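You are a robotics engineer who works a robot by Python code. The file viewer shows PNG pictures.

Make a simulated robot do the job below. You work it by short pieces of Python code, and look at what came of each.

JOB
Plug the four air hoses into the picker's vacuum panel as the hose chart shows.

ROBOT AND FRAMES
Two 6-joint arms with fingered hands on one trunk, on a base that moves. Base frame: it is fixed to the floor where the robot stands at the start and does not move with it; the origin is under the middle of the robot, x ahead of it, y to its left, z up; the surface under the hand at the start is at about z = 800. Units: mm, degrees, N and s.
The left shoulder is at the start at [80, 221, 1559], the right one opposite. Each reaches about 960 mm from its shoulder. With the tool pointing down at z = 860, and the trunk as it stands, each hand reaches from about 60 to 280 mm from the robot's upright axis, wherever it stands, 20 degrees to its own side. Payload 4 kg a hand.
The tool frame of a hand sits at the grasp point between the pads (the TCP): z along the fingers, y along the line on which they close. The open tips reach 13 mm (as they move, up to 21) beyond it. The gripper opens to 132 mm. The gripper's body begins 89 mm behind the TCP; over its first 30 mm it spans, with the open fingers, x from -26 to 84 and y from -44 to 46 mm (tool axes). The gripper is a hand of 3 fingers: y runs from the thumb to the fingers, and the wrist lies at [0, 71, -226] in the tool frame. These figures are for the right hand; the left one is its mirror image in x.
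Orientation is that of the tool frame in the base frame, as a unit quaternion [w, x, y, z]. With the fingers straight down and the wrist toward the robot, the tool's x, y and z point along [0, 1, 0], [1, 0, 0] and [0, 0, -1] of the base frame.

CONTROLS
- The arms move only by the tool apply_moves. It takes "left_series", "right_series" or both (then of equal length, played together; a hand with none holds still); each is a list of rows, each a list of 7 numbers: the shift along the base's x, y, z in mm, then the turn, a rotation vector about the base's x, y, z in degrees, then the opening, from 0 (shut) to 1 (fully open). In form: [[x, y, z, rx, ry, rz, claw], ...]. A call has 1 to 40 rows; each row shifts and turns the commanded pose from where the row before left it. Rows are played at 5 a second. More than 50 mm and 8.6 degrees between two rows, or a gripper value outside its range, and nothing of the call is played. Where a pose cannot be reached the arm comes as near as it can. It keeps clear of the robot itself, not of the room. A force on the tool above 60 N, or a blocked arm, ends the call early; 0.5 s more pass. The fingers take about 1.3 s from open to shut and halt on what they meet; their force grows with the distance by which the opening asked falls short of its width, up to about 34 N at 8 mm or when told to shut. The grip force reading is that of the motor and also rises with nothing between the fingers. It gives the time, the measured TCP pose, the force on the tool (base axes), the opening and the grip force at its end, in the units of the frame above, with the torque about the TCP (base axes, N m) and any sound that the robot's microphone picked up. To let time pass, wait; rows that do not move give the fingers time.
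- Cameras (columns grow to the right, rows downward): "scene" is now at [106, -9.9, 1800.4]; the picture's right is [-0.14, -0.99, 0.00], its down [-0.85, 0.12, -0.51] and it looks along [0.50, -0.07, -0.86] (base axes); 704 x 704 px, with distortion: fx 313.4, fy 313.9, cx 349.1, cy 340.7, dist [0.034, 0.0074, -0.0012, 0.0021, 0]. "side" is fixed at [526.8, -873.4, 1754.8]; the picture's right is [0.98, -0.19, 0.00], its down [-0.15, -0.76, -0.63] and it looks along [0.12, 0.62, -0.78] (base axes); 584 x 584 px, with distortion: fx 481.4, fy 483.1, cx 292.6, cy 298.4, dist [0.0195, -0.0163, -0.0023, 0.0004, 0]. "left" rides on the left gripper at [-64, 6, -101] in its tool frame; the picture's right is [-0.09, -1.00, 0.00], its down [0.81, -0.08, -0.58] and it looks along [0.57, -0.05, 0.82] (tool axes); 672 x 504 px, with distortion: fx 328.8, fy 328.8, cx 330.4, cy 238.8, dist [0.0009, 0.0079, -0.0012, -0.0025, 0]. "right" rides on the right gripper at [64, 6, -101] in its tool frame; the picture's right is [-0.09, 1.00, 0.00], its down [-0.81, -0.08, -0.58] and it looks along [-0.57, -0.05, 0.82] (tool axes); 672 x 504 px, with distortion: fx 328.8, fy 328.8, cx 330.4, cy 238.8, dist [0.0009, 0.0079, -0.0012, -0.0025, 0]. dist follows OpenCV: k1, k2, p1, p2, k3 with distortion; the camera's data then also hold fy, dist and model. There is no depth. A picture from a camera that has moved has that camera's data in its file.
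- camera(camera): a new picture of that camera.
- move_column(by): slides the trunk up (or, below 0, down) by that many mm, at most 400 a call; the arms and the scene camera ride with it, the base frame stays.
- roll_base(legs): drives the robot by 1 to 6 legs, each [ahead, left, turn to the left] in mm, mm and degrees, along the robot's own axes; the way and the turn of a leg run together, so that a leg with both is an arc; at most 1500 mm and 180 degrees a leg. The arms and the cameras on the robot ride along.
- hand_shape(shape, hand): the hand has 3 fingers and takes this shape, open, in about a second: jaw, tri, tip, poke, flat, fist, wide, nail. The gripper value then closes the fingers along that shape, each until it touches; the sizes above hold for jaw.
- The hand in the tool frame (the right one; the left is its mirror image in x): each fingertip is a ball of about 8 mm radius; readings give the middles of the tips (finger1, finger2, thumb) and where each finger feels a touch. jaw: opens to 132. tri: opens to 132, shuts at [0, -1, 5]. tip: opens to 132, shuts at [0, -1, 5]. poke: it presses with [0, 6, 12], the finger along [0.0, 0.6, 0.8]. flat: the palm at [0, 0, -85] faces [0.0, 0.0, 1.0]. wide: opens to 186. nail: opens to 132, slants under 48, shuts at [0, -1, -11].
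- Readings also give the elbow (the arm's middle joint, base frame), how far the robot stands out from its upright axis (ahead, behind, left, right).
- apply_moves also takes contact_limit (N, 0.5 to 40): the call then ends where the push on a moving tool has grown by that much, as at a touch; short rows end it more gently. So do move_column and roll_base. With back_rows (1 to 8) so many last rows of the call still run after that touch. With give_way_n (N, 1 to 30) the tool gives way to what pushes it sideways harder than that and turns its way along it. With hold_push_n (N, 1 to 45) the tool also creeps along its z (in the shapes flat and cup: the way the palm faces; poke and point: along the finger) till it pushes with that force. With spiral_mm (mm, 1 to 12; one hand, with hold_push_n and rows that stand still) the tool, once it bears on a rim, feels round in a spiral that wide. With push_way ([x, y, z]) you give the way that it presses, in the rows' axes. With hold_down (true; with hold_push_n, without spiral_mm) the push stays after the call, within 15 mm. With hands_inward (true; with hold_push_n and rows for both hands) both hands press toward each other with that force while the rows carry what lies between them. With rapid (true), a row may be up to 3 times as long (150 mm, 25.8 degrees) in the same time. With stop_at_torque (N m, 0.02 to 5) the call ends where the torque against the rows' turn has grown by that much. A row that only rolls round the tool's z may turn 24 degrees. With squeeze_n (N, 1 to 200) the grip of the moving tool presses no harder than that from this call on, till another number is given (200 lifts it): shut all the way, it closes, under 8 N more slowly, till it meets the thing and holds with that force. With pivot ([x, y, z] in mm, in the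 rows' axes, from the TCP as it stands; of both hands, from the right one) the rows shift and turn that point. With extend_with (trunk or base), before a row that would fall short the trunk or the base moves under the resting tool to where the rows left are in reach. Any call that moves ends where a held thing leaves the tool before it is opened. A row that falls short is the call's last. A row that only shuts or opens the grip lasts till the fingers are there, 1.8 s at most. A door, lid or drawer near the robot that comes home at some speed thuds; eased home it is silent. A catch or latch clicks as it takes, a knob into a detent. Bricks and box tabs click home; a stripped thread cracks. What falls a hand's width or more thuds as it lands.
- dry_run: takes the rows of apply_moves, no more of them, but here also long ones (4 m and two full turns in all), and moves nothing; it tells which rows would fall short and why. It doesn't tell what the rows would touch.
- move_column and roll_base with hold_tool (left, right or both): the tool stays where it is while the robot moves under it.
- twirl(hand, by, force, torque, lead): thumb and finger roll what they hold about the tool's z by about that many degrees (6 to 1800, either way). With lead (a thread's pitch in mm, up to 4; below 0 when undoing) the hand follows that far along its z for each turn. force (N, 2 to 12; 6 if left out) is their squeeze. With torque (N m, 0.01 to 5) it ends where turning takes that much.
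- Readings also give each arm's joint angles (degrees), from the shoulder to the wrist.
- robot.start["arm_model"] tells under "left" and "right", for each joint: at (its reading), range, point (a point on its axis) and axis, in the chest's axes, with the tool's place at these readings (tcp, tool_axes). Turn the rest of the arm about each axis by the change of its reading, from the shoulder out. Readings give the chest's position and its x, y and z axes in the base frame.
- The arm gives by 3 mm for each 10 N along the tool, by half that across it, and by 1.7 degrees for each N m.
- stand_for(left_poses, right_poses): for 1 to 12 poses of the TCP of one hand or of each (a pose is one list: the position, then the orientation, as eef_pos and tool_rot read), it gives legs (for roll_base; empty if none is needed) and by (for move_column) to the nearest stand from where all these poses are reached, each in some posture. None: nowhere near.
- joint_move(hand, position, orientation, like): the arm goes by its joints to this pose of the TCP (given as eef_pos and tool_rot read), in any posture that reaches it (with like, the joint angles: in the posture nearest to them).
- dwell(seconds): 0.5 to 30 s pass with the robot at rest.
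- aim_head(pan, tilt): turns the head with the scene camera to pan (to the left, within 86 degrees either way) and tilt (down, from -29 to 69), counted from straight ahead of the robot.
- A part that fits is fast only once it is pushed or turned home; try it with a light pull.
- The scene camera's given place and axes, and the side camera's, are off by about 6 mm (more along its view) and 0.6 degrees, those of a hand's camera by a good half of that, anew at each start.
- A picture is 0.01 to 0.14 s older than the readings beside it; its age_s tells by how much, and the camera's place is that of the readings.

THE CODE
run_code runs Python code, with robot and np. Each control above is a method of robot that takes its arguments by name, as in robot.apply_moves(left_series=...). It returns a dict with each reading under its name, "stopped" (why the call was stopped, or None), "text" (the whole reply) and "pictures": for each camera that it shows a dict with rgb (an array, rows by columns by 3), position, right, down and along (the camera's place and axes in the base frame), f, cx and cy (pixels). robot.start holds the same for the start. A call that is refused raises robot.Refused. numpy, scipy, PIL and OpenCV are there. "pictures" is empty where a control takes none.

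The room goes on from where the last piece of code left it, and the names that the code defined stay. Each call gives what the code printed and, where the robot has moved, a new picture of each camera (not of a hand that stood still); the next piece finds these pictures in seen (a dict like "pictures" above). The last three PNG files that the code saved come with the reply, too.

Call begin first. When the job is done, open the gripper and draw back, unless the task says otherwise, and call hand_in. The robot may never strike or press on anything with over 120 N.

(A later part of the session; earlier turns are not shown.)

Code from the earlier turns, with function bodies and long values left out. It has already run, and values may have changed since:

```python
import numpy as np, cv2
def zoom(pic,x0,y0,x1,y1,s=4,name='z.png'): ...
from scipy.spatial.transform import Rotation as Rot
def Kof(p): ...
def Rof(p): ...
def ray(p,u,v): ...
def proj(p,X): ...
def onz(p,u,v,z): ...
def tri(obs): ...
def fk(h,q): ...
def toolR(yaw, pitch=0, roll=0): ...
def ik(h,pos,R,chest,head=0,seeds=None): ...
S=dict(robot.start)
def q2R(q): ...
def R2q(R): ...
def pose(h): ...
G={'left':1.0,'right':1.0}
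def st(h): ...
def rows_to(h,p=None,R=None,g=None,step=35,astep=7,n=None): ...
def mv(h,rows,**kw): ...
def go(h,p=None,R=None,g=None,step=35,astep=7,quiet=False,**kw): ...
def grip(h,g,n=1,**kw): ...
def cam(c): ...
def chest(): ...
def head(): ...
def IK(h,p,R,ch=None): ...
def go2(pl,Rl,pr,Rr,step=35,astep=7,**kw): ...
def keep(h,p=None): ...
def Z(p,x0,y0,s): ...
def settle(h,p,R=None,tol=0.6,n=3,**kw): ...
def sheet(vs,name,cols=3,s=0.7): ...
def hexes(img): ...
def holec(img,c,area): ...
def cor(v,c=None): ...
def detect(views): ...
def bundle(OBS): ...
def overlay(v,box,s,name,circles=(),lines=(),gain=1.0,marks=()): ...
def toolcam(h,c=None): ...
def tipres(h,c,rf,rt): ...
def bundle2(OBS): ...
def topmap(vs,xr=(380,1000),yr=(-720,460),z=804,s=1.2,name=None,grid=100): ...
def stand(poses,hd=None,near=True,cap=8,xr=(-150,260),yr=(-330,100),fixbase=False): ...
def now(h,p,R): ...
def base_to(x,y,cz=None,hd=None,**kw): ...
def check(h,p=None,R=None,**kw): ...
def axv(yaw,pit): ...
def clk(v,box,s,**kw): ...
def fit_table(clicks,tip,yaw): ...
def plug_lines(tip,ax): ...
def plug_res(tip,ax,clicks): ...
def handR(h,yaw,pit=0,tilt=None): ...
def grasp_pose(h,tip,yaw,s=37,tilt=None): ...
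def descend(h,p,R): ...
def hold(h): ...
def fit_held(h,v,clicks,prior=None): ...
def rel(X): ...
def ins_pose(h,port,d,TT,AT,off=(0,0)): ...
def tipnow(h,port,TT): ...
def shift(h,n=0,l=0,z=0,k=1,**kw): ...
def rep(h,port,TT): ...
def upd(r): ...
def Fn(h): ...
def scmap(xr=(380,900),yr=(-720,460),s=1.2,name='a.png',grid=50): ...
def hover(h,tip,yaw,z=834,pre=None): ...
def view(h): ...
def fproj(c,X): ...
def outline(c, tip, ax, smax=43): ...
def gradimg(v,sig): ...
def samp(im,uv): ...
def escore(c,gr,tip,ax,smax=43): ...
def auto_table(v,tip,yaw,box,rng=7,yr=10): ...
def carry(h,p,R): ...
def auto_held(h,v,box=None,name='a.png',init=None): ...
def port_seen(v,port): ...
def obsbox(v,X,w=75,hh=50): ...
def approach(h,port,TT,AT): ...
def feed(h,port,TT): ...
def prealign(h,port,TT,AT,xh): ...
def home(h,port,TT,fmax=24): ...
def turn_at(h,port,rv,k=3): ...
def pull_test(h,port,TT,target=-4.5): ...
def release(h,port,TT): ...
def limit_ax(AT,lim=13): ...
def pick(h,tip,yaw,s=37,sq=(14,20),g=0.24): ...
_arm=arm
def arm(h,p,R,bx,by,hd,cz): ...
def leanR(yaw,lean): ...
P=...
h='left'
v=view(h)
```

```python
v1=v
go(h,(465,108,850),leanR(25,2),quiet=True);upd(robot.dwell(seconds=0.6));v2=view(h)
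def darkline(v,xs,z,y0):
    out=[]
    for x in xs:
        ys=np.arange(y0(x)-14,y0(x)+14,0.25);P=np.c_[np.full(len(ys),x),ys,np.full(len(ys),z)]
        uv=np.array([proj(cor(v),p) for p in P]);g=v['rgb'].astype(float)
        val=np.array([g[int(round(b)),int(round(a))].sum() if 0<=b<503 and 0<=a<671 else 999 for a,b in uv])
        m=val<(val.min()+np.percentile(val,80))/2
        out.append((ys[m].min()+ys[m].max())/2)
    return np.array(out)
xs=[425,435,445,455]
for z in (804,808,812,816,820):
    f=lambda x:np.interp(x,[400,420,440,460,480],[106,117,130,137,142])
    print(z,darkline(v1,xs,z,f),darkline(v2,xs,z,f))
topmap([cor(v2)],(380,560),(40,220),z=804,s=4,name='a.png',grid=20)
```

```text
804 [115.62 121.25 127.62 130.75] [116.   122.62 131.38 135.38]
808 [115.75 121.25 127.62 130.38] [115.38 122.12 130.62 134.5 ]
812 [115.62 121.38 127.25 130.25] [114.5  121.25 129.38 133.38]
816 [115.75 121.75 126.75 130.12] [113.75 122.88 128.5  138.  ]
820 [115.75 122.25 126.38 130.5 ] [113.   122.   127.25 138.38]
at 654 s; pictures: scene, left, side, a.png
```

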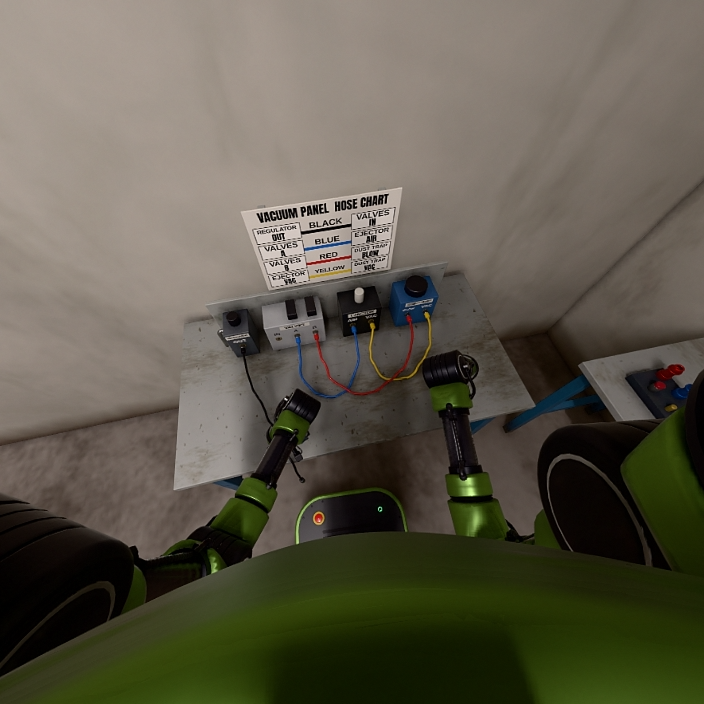

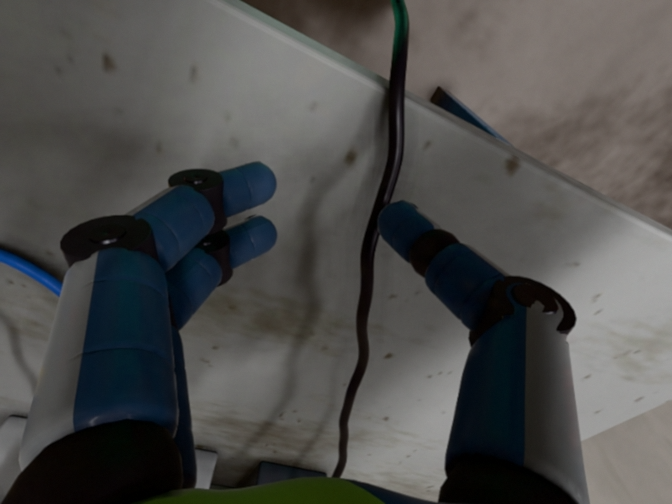

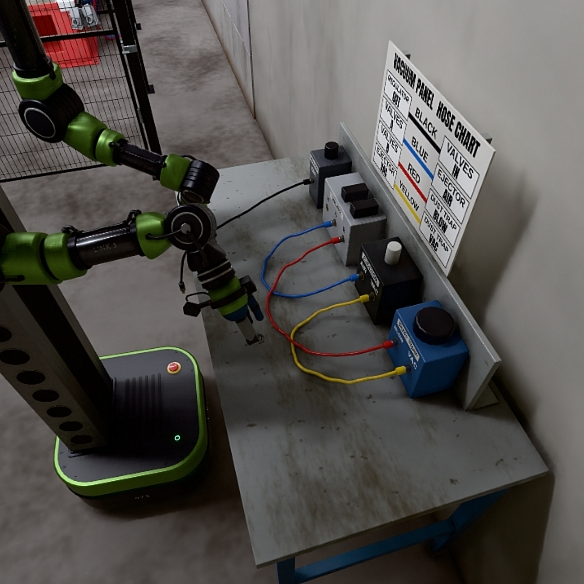

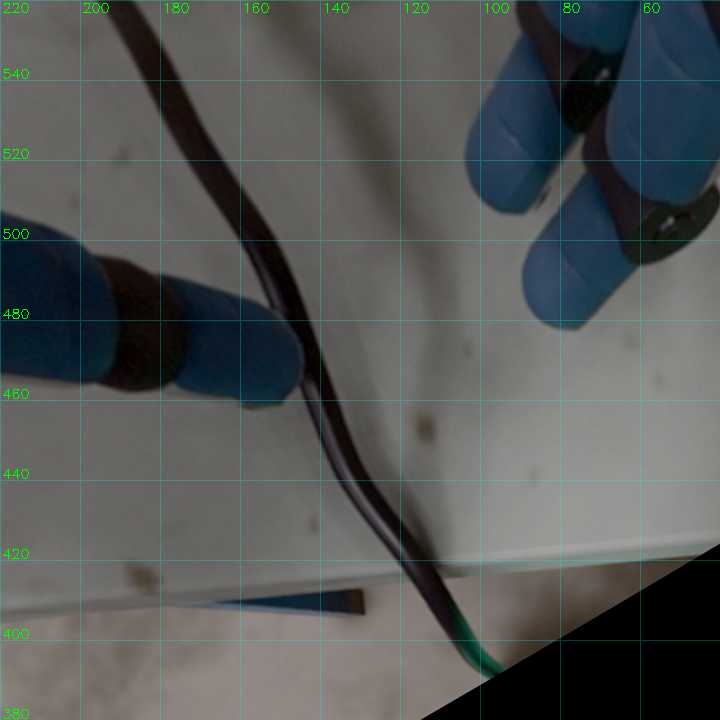

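```python
R=toolR(24,20);p=np.array([447,127.5,817.5])-R@np.array([0,0,4.5]);print(p,now(h,p,R))
go(h,p+[0,0,28],R,quiet=True)
go(h,p,R,step=8,contact_limit=4)
upd(robot.dwell(seconds=0.5));v=view(h);overlay(v,(260,100,410,300),4,'a.png',gain=1.6)
G[h]=0
mv(h,[[0,0,0,0,0,0,0]]*6,squeeze_n=8);upd(robot.dwell(seconds=0.6));st(h);hold(h)
v=view(h);overlay(v,(260,100,410,300),4,'b.png',gain=1.6)
```

```text
[445.59 126.87 821.73] [ 18. -37. -14.  82.  97.]
left pos [444.8 127.1 819.7] yaw 24.2 z [ 0.31  0.14 -0.94] F [-0.1, 0.7, 0.2] T [-0.03, 0.0, 0.01] w 39.0 ff 0.0 q [-37.6, -14.1, 0.0, 81.4, -32.9, -97.3, -16.7] stop None
left pos [444.8 127.  819.7] yaw 24.2 z [ 0.31  0.14 -0.94] F [0.4, 0.0, -0.1] T [-0.04, 0.0, 0.0] w 0.0 ff 3.3 q [-37.6, -14.2, 0.0, 81.4, -32.9, -97.3, -16.7] stop None
w 0.0 ff 3.3 tips [[-12.0, 9.1, 6.1], [11.8, 8.1, 6.5], [0.1, -11.2, 5.1]] touch None stop None
at 661 s; pictures: scene, left, side, a.png, b.png
```

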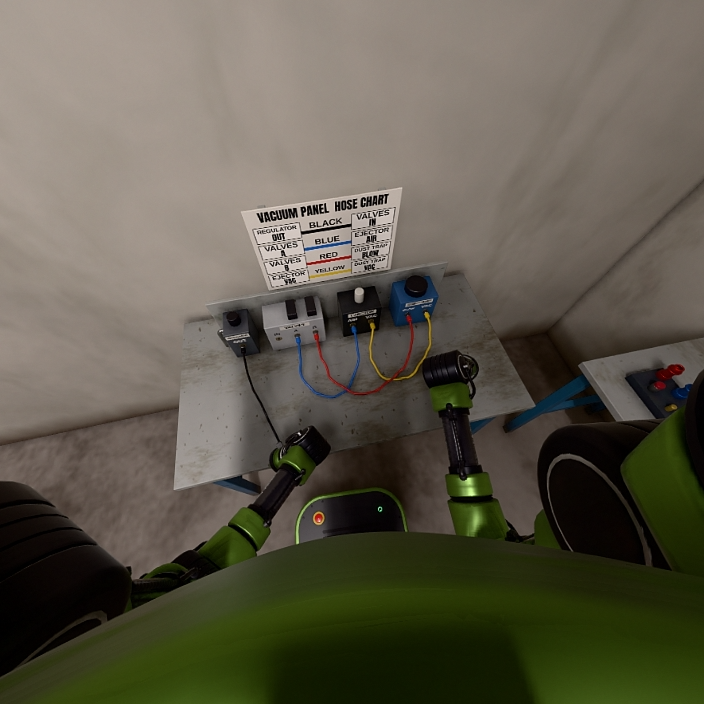

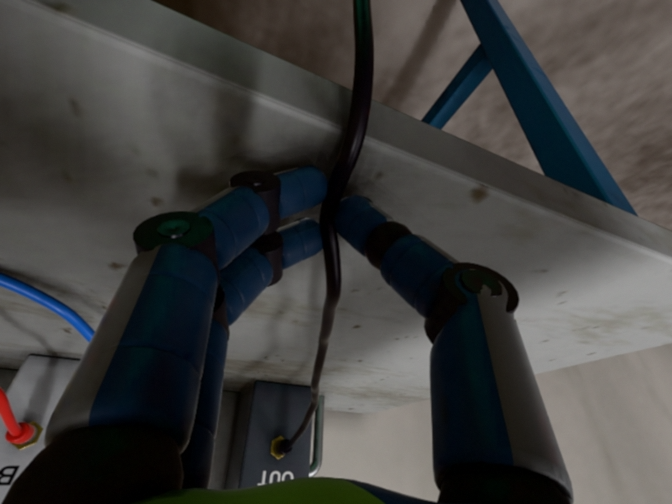

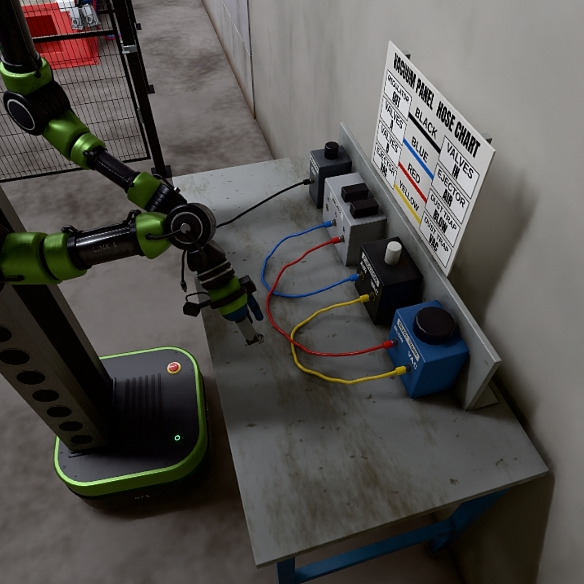

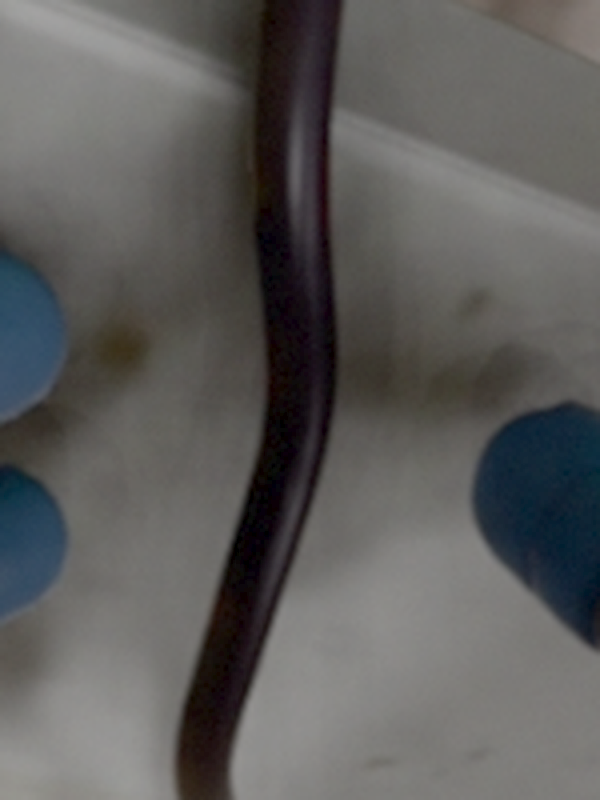

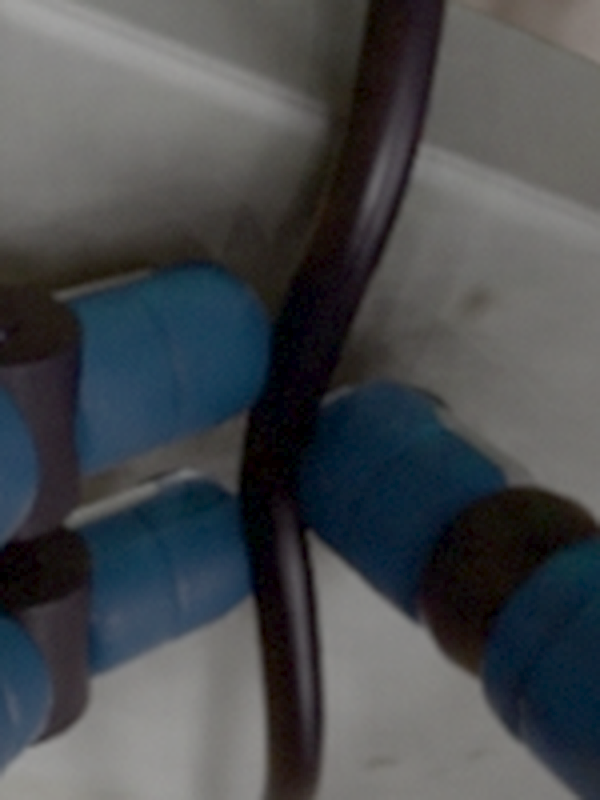

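```python
if check('right',(520,-520,985),toolR(150,-20)): go('right',(520,-520,985),toolR(150,-20))
for p,R in [((452,124,860),leanR(28,20)),((462,118,920),leanR(38,25))]:
    print(now(h,p,R))
    if check(h,p,R): go(h,p,R,step=12,astep=3,contact_limit=4);hold(h)
    if S['stopped']: break
upd(robot.dwell(seconds=0.6))
```

```text
every row is in reach
right pos [ 521.9 -520.4  986.1] yaw 149.9 z [ 0.3  -0.16 -0.94] F [0.6, 0.3, -1.1] T [0.0, 0.0, 0.01] w 30.5 ff 0.0 q [29.9, -9.7, 0.0, 106.4, -40.5, -80.1, -80.9] stop None
[ 20. -30. -20.  95.  95.]
every row is in reach
left pos [455.3 122.5 860.7] yaw 29.3 z [ 0.34  0.01 -0.94] F [0.2, 0.0, -0.5] T [0.02, 0.01, 0.0] w 0.0 ff 6.4 q [-31.5, -19.7, 0.0, 95.1, -28.8, -95.3, -22.2] stop None
w 0.0 ff 6.4 tips [[-12.0, 9.1, 6.1], [11.8, 8.1, 6.5], [0.5, -9.3, 5.8]] touch None stop None
[ 13. -30. -22. 107. 102.]
every row is in reach
left pos [460.5 117.9 920.8] yaw 40.7 z [ 0.42 -0.   -0.91] F [0.4, -0.1, -0.8] T [-0.01, 0.04, 0.0] w 0.0 ff 8.1 q [-30.8, -22.9, 0.0, 107.8, -25.2, -101.9, -16.4] stop None
w 0.0 ff 8.1 tips [[-12.0, 9.1, 6.1], [12.4, 7.8, 5.8], [-0.2, -10.0, 5.1]] touch None stop None
at 671 s; pictures: scene, right, left, side
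```

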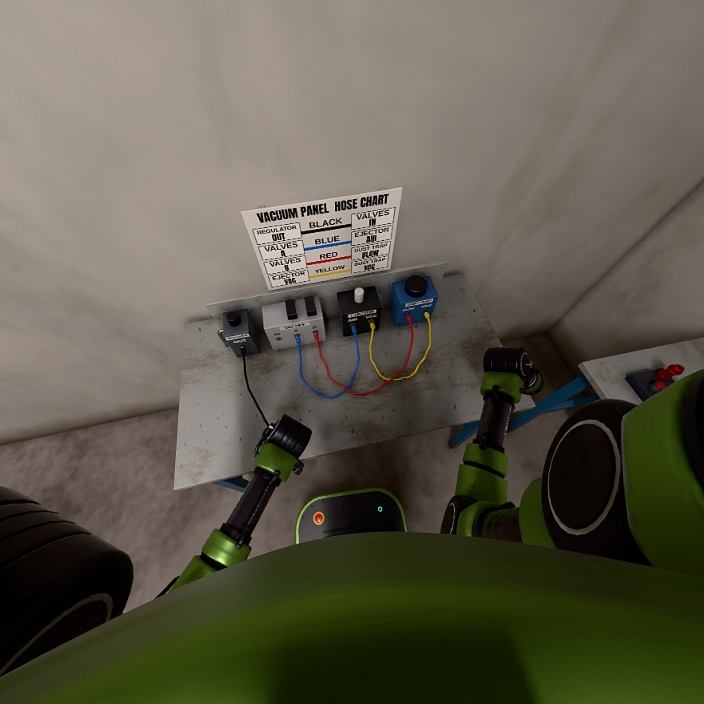

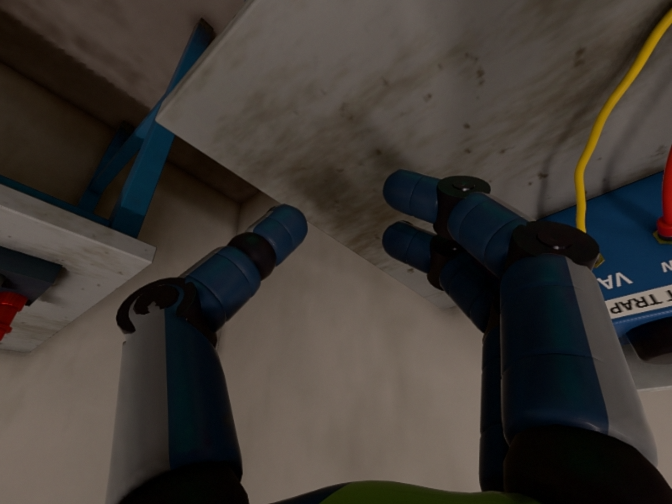

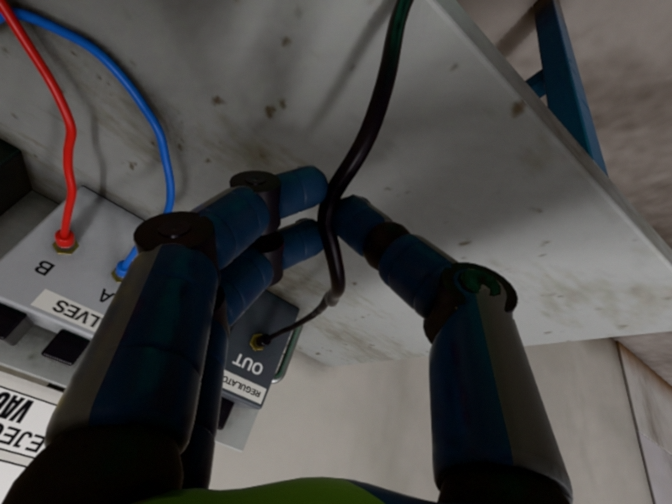

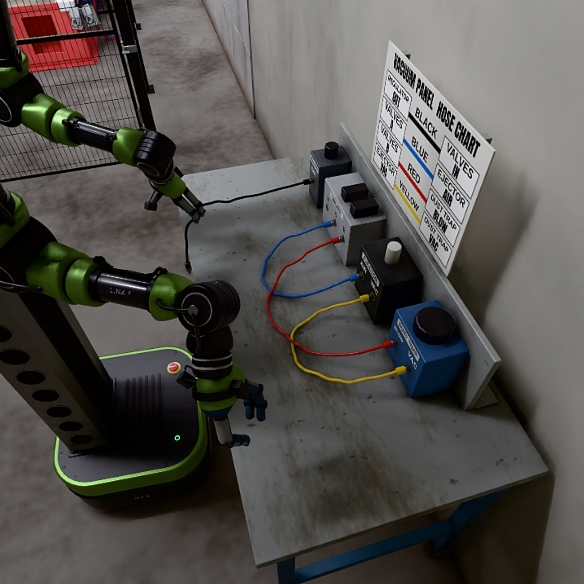

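```python
for p,R in [((472,115,965),leanR(42,28)),((490,110,1003),leanR(48,32))]:
    print(now(h,p,R))
    if check(h,p,R): go(h,p,R,step=12,astep=3,contact_limit=4);hold(h)
    if S['stopped']: break
upd(robot.dwell(seconds=1))
sd=cam('side');zoom(sd,140,130,340,300,5,'b.png')
sc=cam('scene');zoom(sc,230,360,370,500,5,'a.png')
```

```text
[  9. -30. -23. 115. 106.]
every row is in reach
left pos [469.4 116.1 966.3] yaw 45.7 z [ 0.47  0.01 -0.88] F [-0.4, -0.2, -0.2] T [0.0, 0.01, 0.03] w 0.0 ff 8.2 q [-31.1, -23.7, 0.0, 115.5, -25.0, -106.7, -14.1] stop None
w 0.0 ff 8.2 tips [[-12.0, 9.1, 6.1], [12.4, 7.8, 5.8], [-0.2, -10.0, 5.1]] touch None stop None
[  6. -29. -22. 120. 109.]
every row is in reach
left pos [ 491.9  112.3 1001.7] yaw 52.5 z [ 0.53 -0.   -0.85] F [-0.3, 0.4, -0.2] T [-0.01, -0.01, -0.03] w 0.0 ff 7.7 q [-29.0, -22.2, 0.0, 120.4, -23.6, -109.3, -11.9] stop None
w 0.0 ff 7.7 tips [[-12.0, 9.1, 6.1], [12.4, 7.8, 5.8], [-0.2, -10.0, 5.1]] touch None stop None
at 679 s; pictures: scene, left, side, b.png, a.png
```

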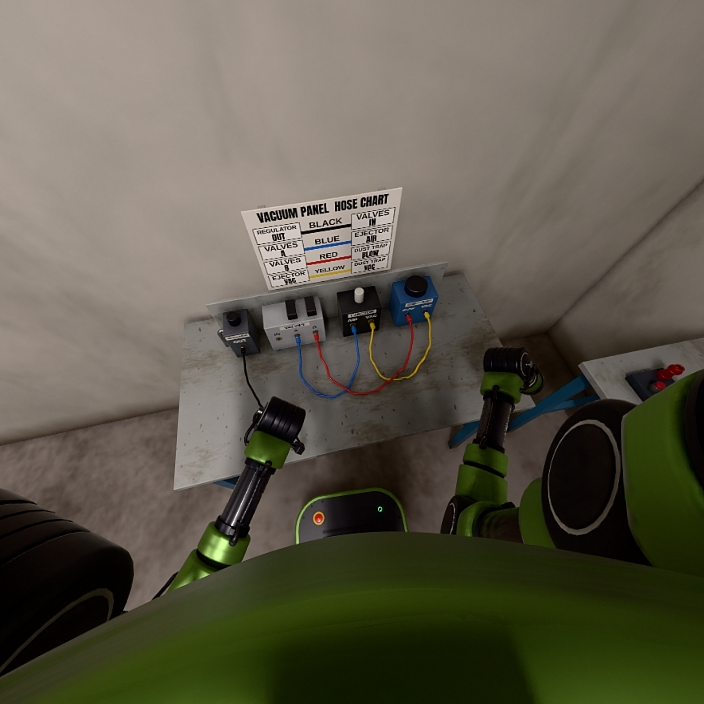

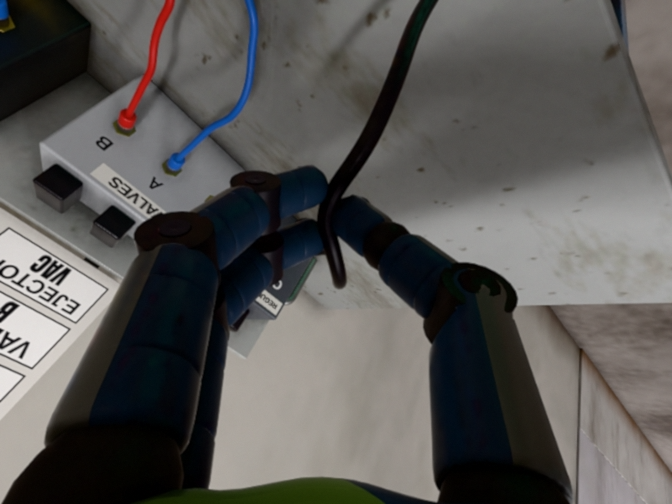

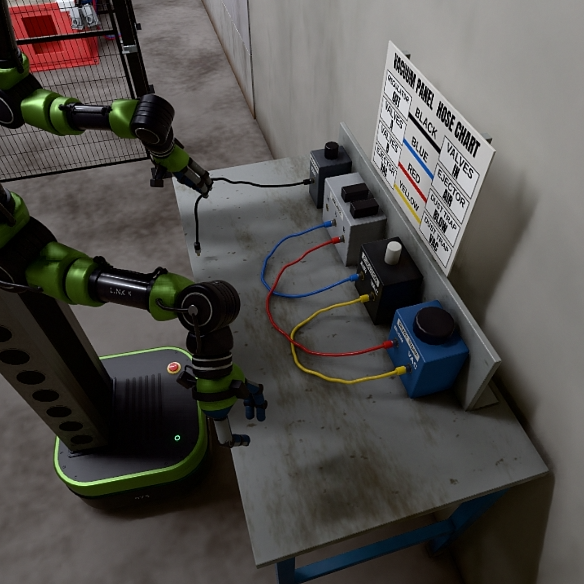

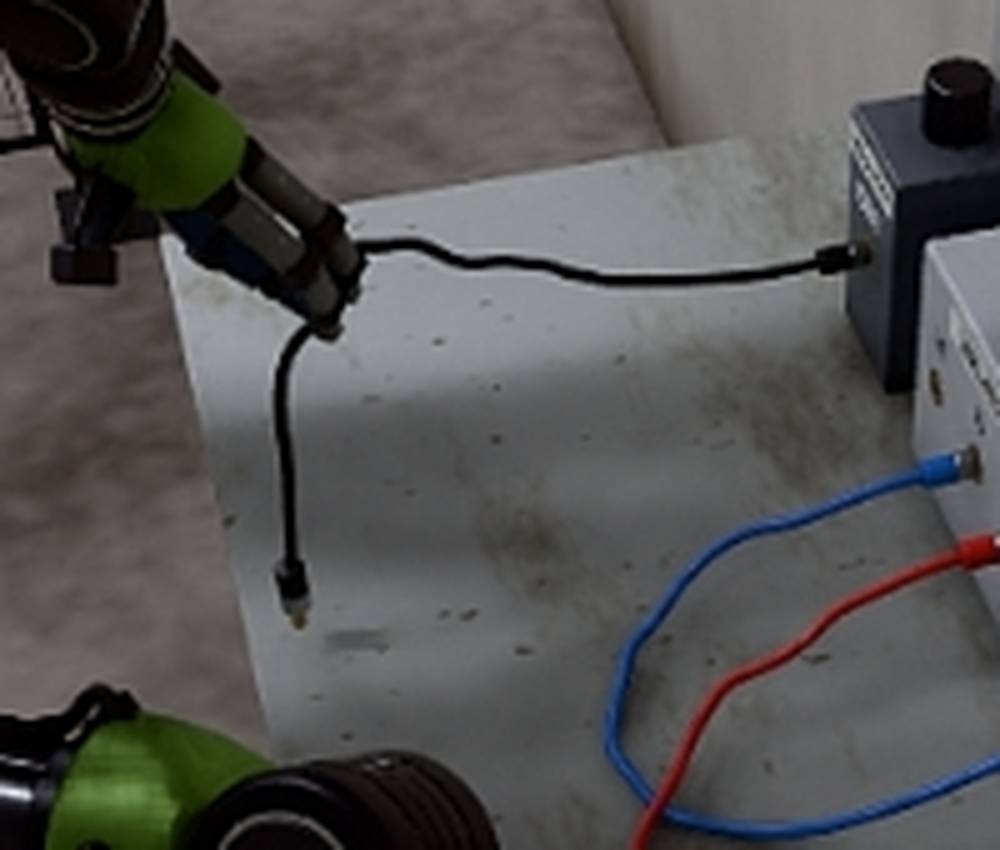

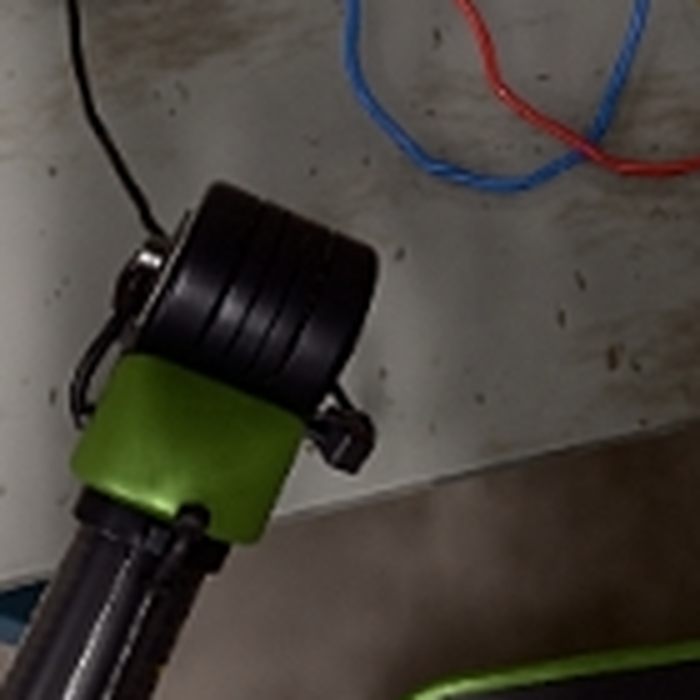

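```python
for p,R in [((525,85,1003),leanR(65,33)),((555,28,1000),leanR(92,33))]:
    print(now(h,p,R))
    if check(h,p,R): go(h,p,R,step=10,astep=3,contact_limit=4);hold(h)
    if S['stopped']: break
upd(robot.dwell(seconds=1))
sd=cam('side');zoom(sd,140,130,340,330,5,'b.png')
sc=cam('scene');zoom(sc,230,340,370,480,5,'a.png')
```

```text
[  4. -26. -16. 116. 111.]
every row is in reach
left pos [ 523.4   82.5 1002.3] yaw 68.4 z [ 0.55 -0.01 -0.83] F [-0.5, -1.0, -0.7] T [0.0, 0.02, 0.01] w 0.0 ff 8.0 q [-27.4, -16.3, 0.0, 116.7, -12.9, -110.4, 3.0] stop None
w 0.0 ff 8.0 tips [[-12.0, 9.1, 6.1], [12.4, 7.8, 5.8], [-0.2, -10.0, 5.1]] touch None stop None
[  8. -28.  -9. 111. 107.]
every row is in reach
left pos [558.   28.3 999.4] yaw 92.0 z [ 0.54  0.01 -0.84] F [1.3, 0.3, -0.5] T [0.0, 0.0, 0.03] w 0.0 ff 7.7 q [-28.1, -8.9, 0.0, 110.6, 4.5, -107.5, 30.6] stop None
w 0.0 ff 7.7 tips [[-12.0, 9.1, 6.1], [12.4, 7.8, 5.8], [-0.2, -10.0, 5.1]] touch None stop None
at 690 s; pictures: scene, left, side, b.png, a.png
```

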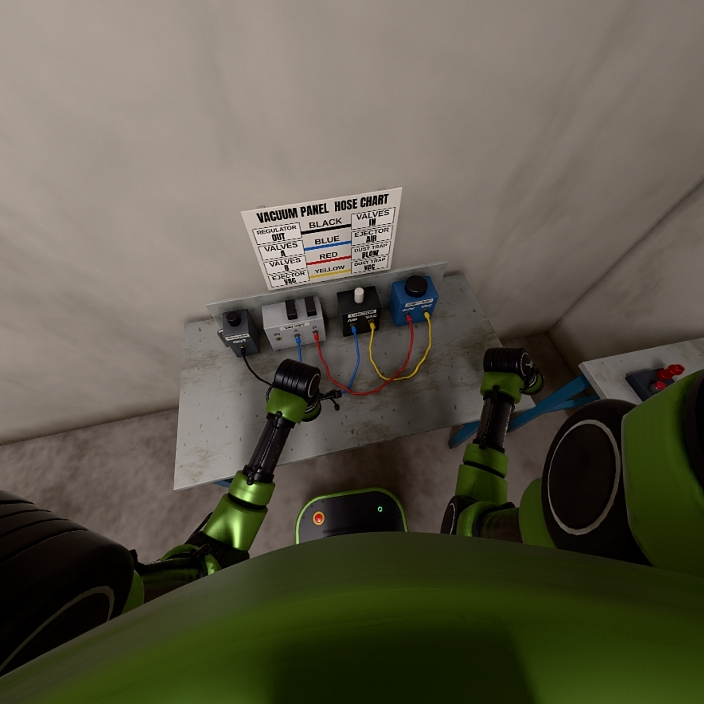

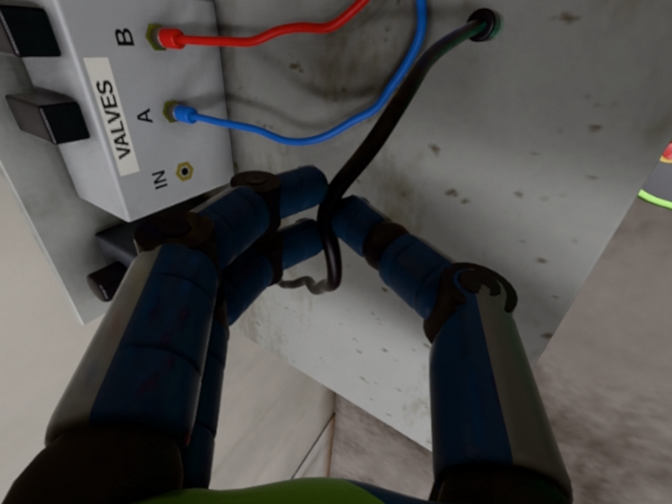

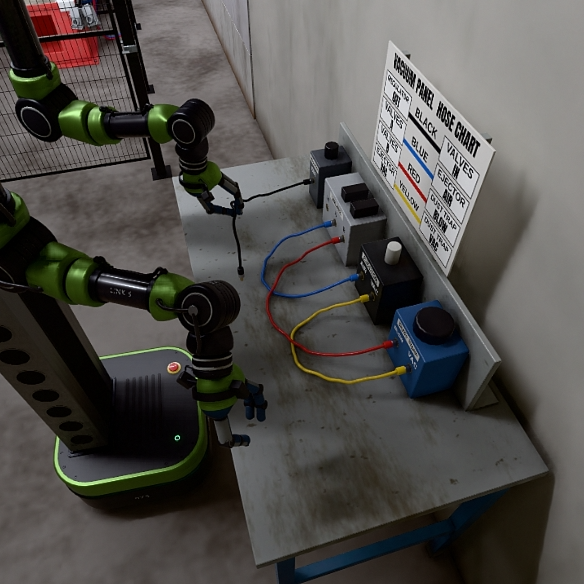

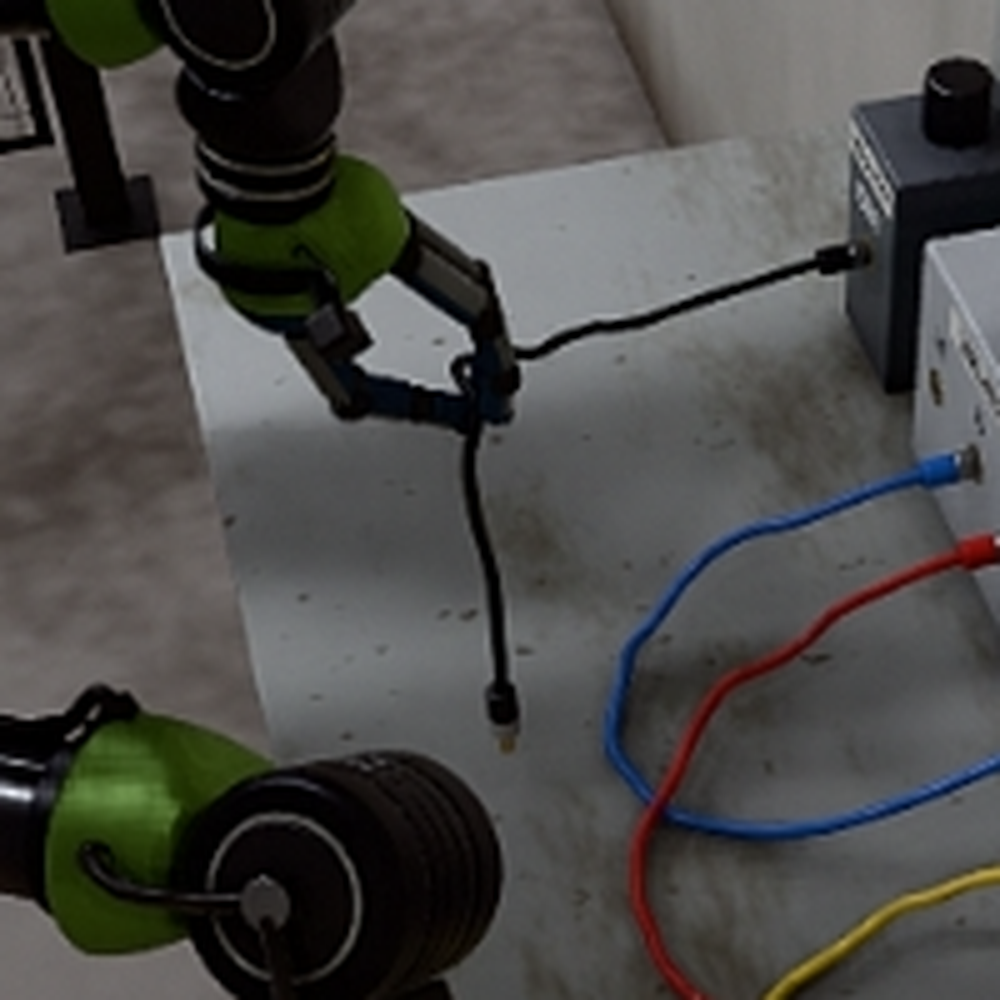

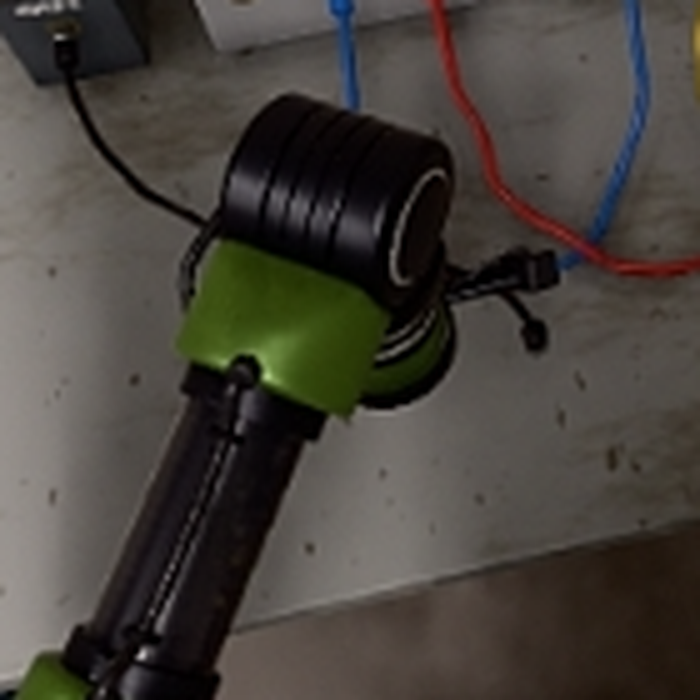

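```python
v=view(h);print(tri([(cor(v),484,24),(sd,240.4,270.6)]))
for p,R in [((555,25,965),leanR(92,30)),((550,55,925),leanR(92,26)),((545,75,880),leanR(92,22))]:
    print(now(h,p,R))
    if check(h,p,R): go(h,p,R,step=8,astep=3,contact_limit=4);hold(h)
    if S['stopped']: break
upd(robot.dwell(seconds=1))
sd=cam('side');zoom(sd,140,130,340,330,5,'b.png')
sc=cam('scene');zoom(sc,230,340,370,480,5,'a.png')
```

```text
(array([554.09, -40.94, 856.34]), array([0.47, 0.47]))
[ 11. -27.  -7. 104. 104.]
every row is in reach
left pos [553.1  23.1 967.7] yaw 91.6 z [ 0.5  -0.   -0.86] F [1.0, -0.7, -0.1] T [0.03, -0.01, 0.01] w 0.0 ff 8.0 q [-27.8, -8.2, 0.0, 104.8, 5.7, -104.6, 29.8] stop None
w 0.0 ff 8.0 tips [[-12.0, 9.1, 6.1], [12.4, 7.8, 5.8], [-0.2, -10.0, 5.1]] touch None stop None
[ 13. -22.  -7.  98. 102.]
every row is in reach
left pos [549.6  56.7 922.5] yaw 91.7 z [ 0.44 -0.01 -0.9 ] F [0.1, -1.4, 0.2] T [0.01, -0.03, -0.02] w 0.0 ff 8.1 q [-21.4, -7.8, 0.0, 97.5, 6.6, -102.0, 23.2] stop None
w 0.0 ff 8.1 tips [[-12.0, 9.1, 6.1], [12.4, 7.8, 5.8], [-0.2, -10.0, 5.1]] touch None stop None
[ 16. -18.  -6.  89.  99.]
every row is in reach
left pos [545.7  74.2 881.9] yaw 91.9 z [ 0.38  0.   -0.93] F [-0.1, -0.1, 0.2] T [0.0, -0.02, -0.03] w 0.0 ff 7.9 q [-18.4, -6.1, 0.0, 89.3, 6.6, -99.7, 19.8] stop None
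w 0.0 ff 7.9 tips [[-12.0, 9.1, 6.1], [12.4, 7.8, 5.8], [-0.2, -10.0, 5.1]] touch None stop None
at 699 s; pictures: scene, left, side, b.png, a.png
```

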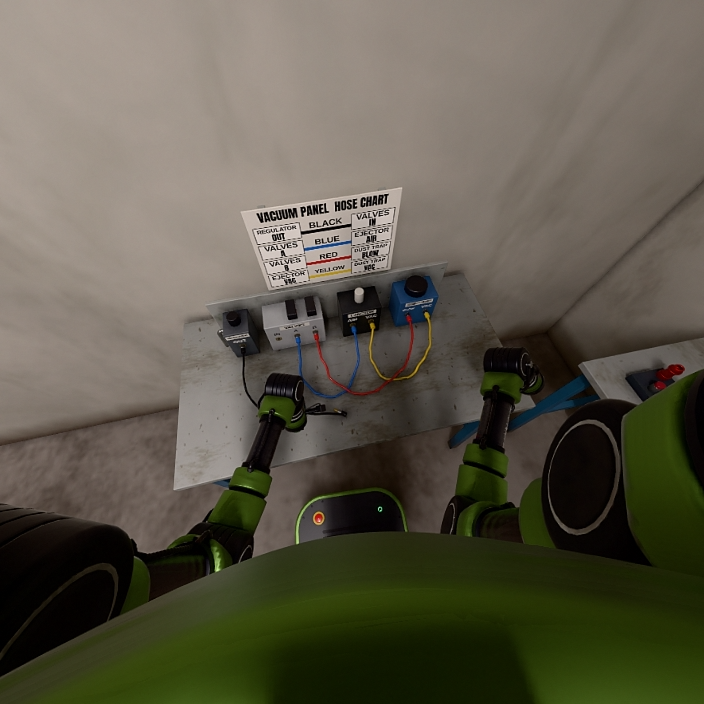

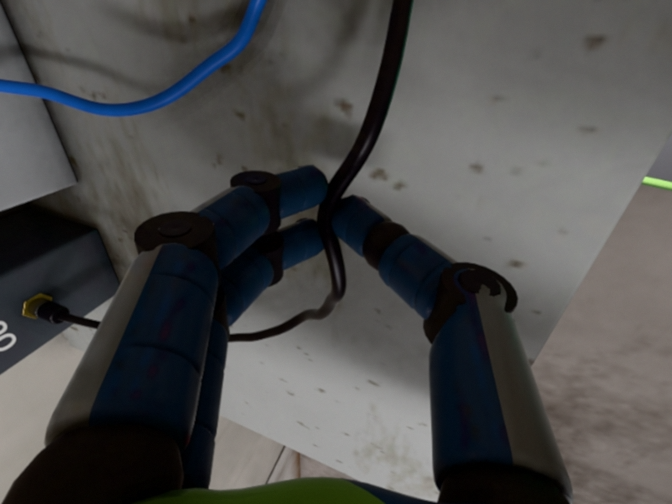

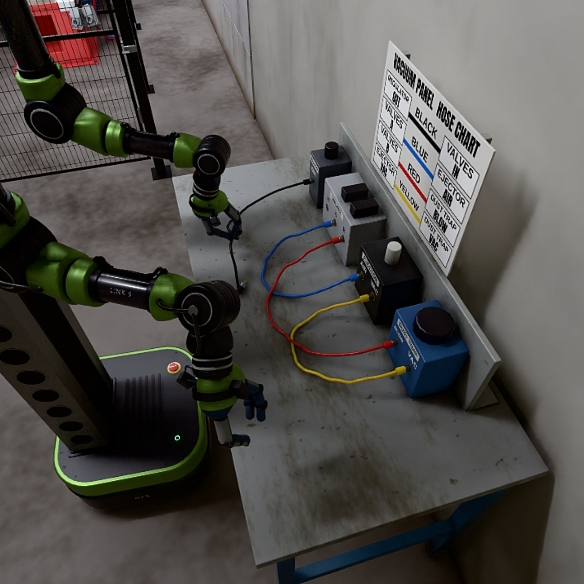

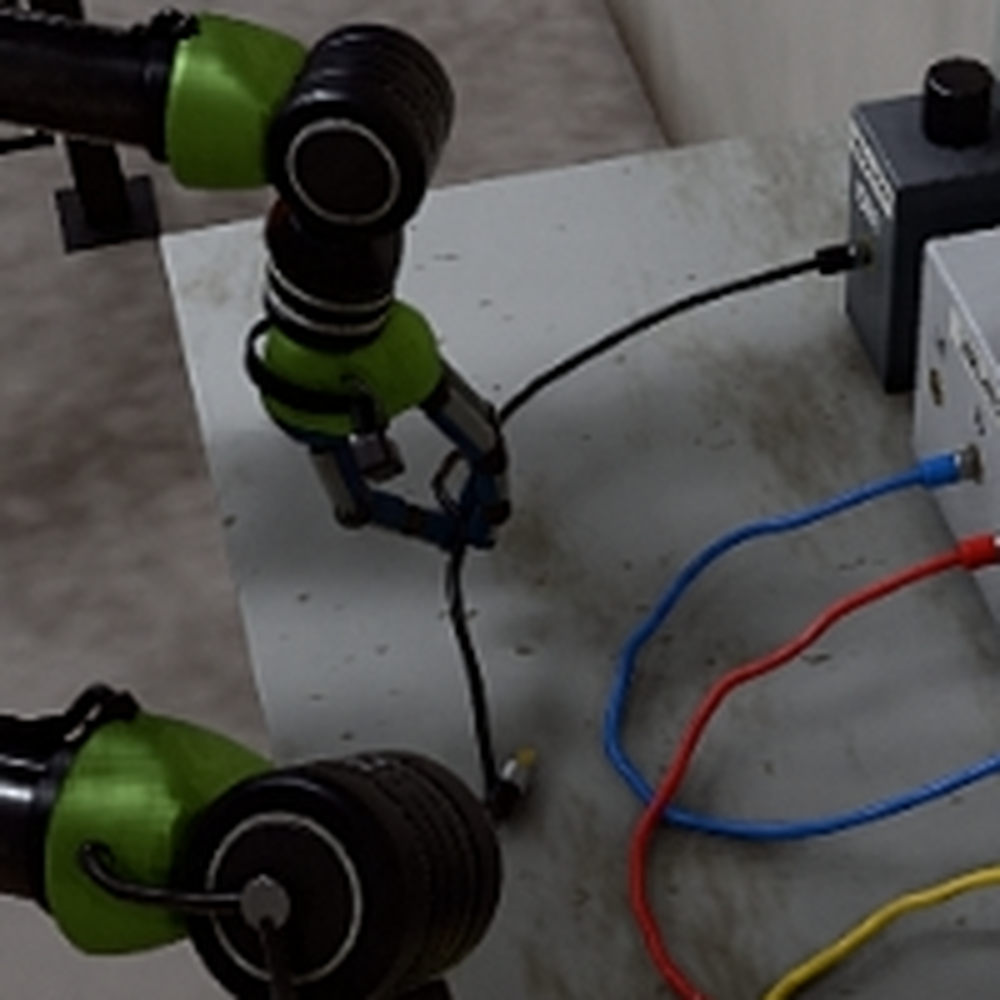

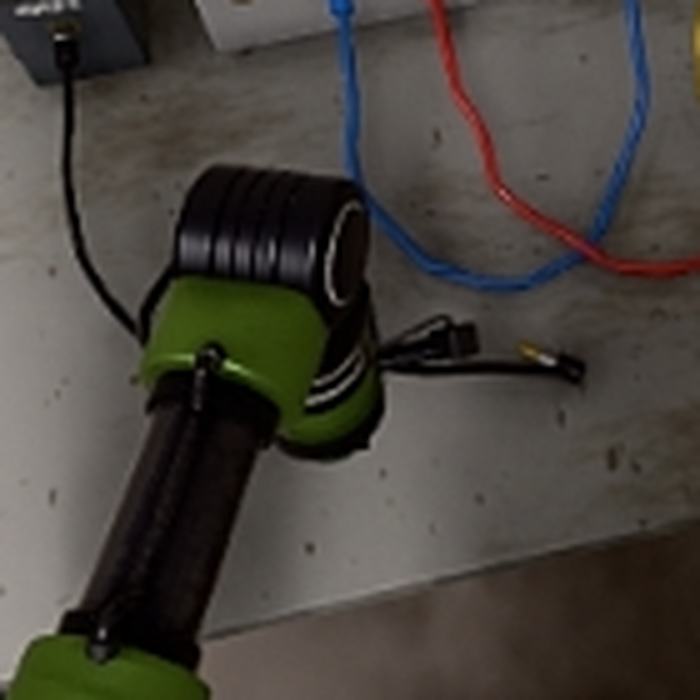

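```python
for p,R in [((550,60,940),leanR(92,27)),((556,40,990),leanR(92,32)),((560,12,992),leanR(92,32))]:
    if check(h,p,R): go(h,p,R,step=8,astep=3,contact_limit=4);hold(h)
    if S['stopped']: break
upd(robot.dwell(seconds=1.5))
sd=cam('side');zoom(sd,180,180,300,320,5,'a.png')
go(h,(558,14,978),leanR(92,31),step=5)
go(h,(555,42,962),leanR(92,30),step=5)
upd(robot.dwell(seconds=0.5))
sd=cam('side');zoom(sd,180,180,300,320,5,'b.png')
```

```text
every row is in reach
left pos [550.4  60.6 939.8] yaw 91.6 z [ 0.45 -0.01 -0.89] F [-0.4, 0.1, 0.1] T [0.04, 0.01, -0.05] w 0.0 ff 7.7 q [-21.2, -8.8, 0.0, 101.3, 6.3, -104.2, 23.2] stop None
w 0.0 ff 7.7 tips [[-12.0, 9.1, 6.1], [12.4, 7.8, 5.8], [-0.2, -10.0, 5.1]] touch None stop None
every row is in reach
left pos [555.7  39.3 991.3] yaw 91.9 z [ 0.53  0.01 -0.85] F [0.2, 0.1, -0.3] T [0.02, -0.01, 0.02] w 0.0 ff 8.3 q [-26.0, -9.8, 0.0, 110.0, 4.5, -106.7, 28.4] stop None
w 0.0 ff 8.3 tips [[-12.0, 9.1, 6.1], [12.4, 7.8, 5.8], [-0.2, -10.0, 5.1]] touch None stop None
every row is in reach
left pos [559.6  15.1 990.3] yaw 91.9 z [ 0.53 -0.   -0.85] F [0.5, -0.3, 0.3] T [-0.01, 0.02, -0.02] w 0.0 ff 8.3 q [-29.6, -7.5, 0.0, 107.8, 5.3, -106.3, 32.1] stop None
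w 0.0 ff 8.3 tips [[-12.0, 9.1, 6.1], [12.4, 7.8, 5.8], [-0.2, -10.0, 5.1]] touch None stop None
left pos [558.2  11.3 979.1] yaw 91.6 z [ 0.52  0.   -0.86] F [0.7, 0.0, 1.2] T [0.02, 0.02, -0.03] w 0.0 ff 7.8 q [-29.7, -7.1, 0.0, 105.4, 5.5, -105.4, 31.8] stop None
left pos [553.3  42.3 959.9] yaw 91.4 z [ 0.5   0.   -0.87] F [-1.1, -0.2, 0.2] T [-0.01, -0.02, 0.01] w 0.0 ff 8.0 q [-25.0, -9.1, 0.0, 104.7, 5.2, -104.2, 26.8] stop None
at 712 s; pictures: scene, left, side, a.png, b.png
```

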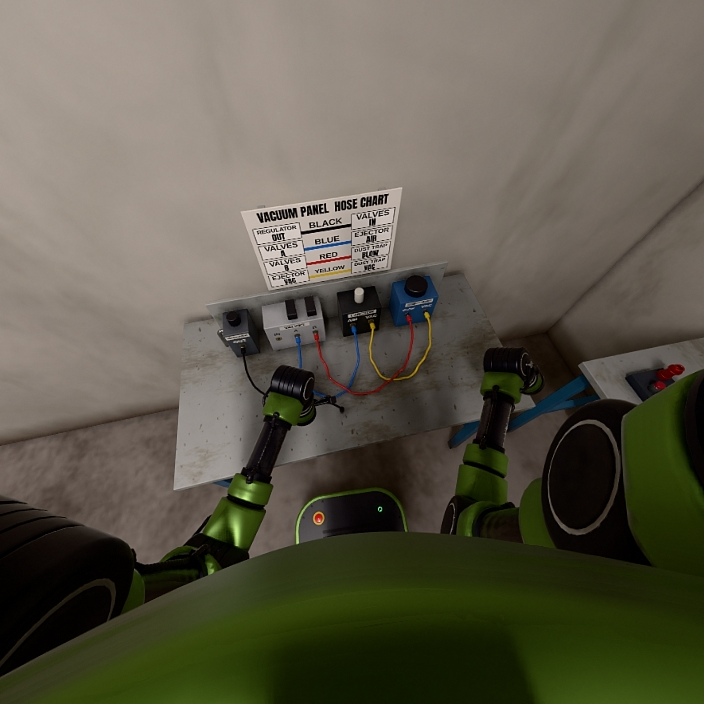

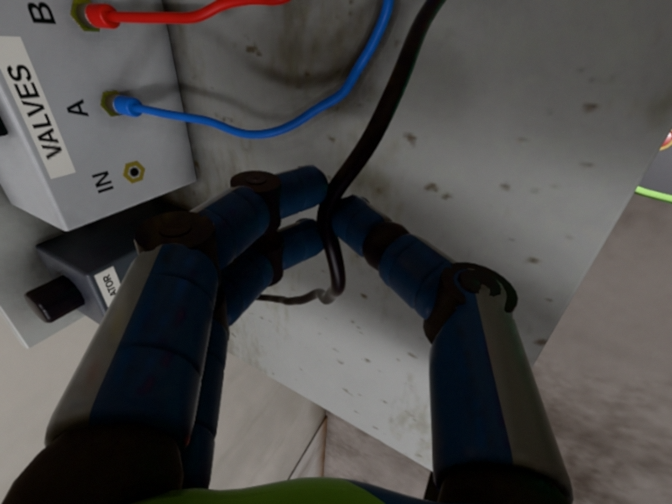

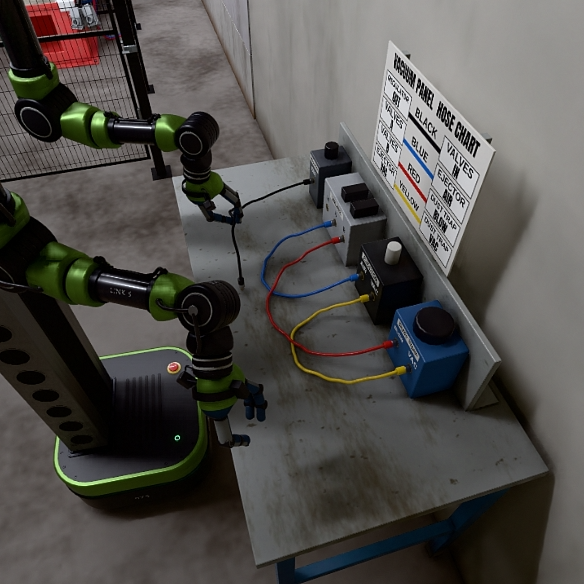

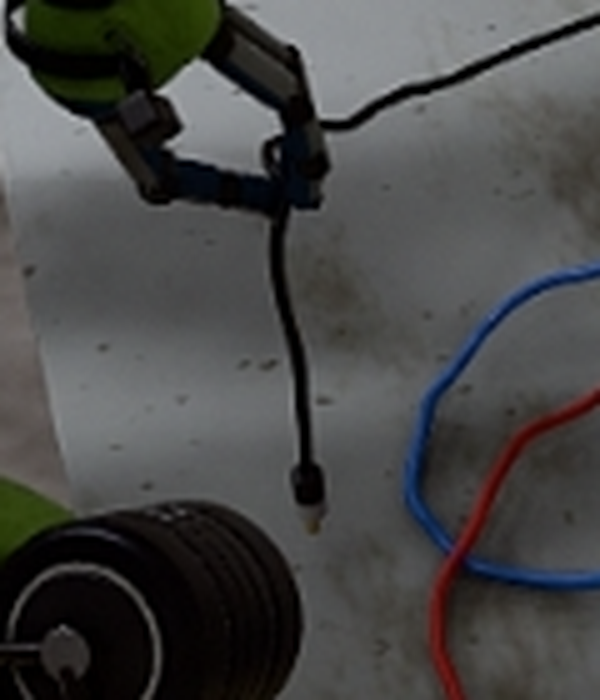

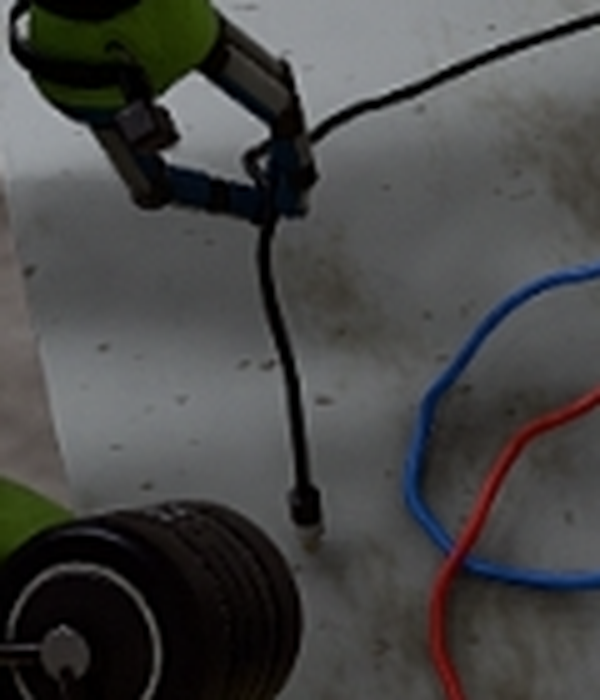

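```python
go(h,(545,80,948),leanR(92,28),step=6)
upd(robot.dwell(seconds=0.3))
sd=cam('side');zoom(sd,180,180,300,320,5,'a.png')
go(h,(530,115,915),leanR(94,25),step=6)
go(h,(518,135,870),leanR(96,18),step=6)
upd(robot.dwell(seconds=0.5))
sd=cam('side');zoom(sd,180,180,300,320,5,'b.png')
scmap((380,850),(-200,350),1.6,name='c.png')
```

```text
left pos [547.1  81.3 948.2] yaw 91.8 z [ 0.47 -0.   -0.88] F [0.7, 0.7, -0.3] T [0.0, 0.02, -0.05] w 0.0 ff 8.4 q [-18.3, -11.1, 0.0, 104.8, 5.1, -104.5, 20.3] stop None
Traceback (most recent call last):
  File "code108", line 2, in <module>
    upd(robot.dwell(seconds=0.3))
        ~~~~~~~~~~~^^^^^^^^^^^^^
Refused: 0.3 is not a number from 0.5 to 30
at 715 s; pictures: scene, left, side
```

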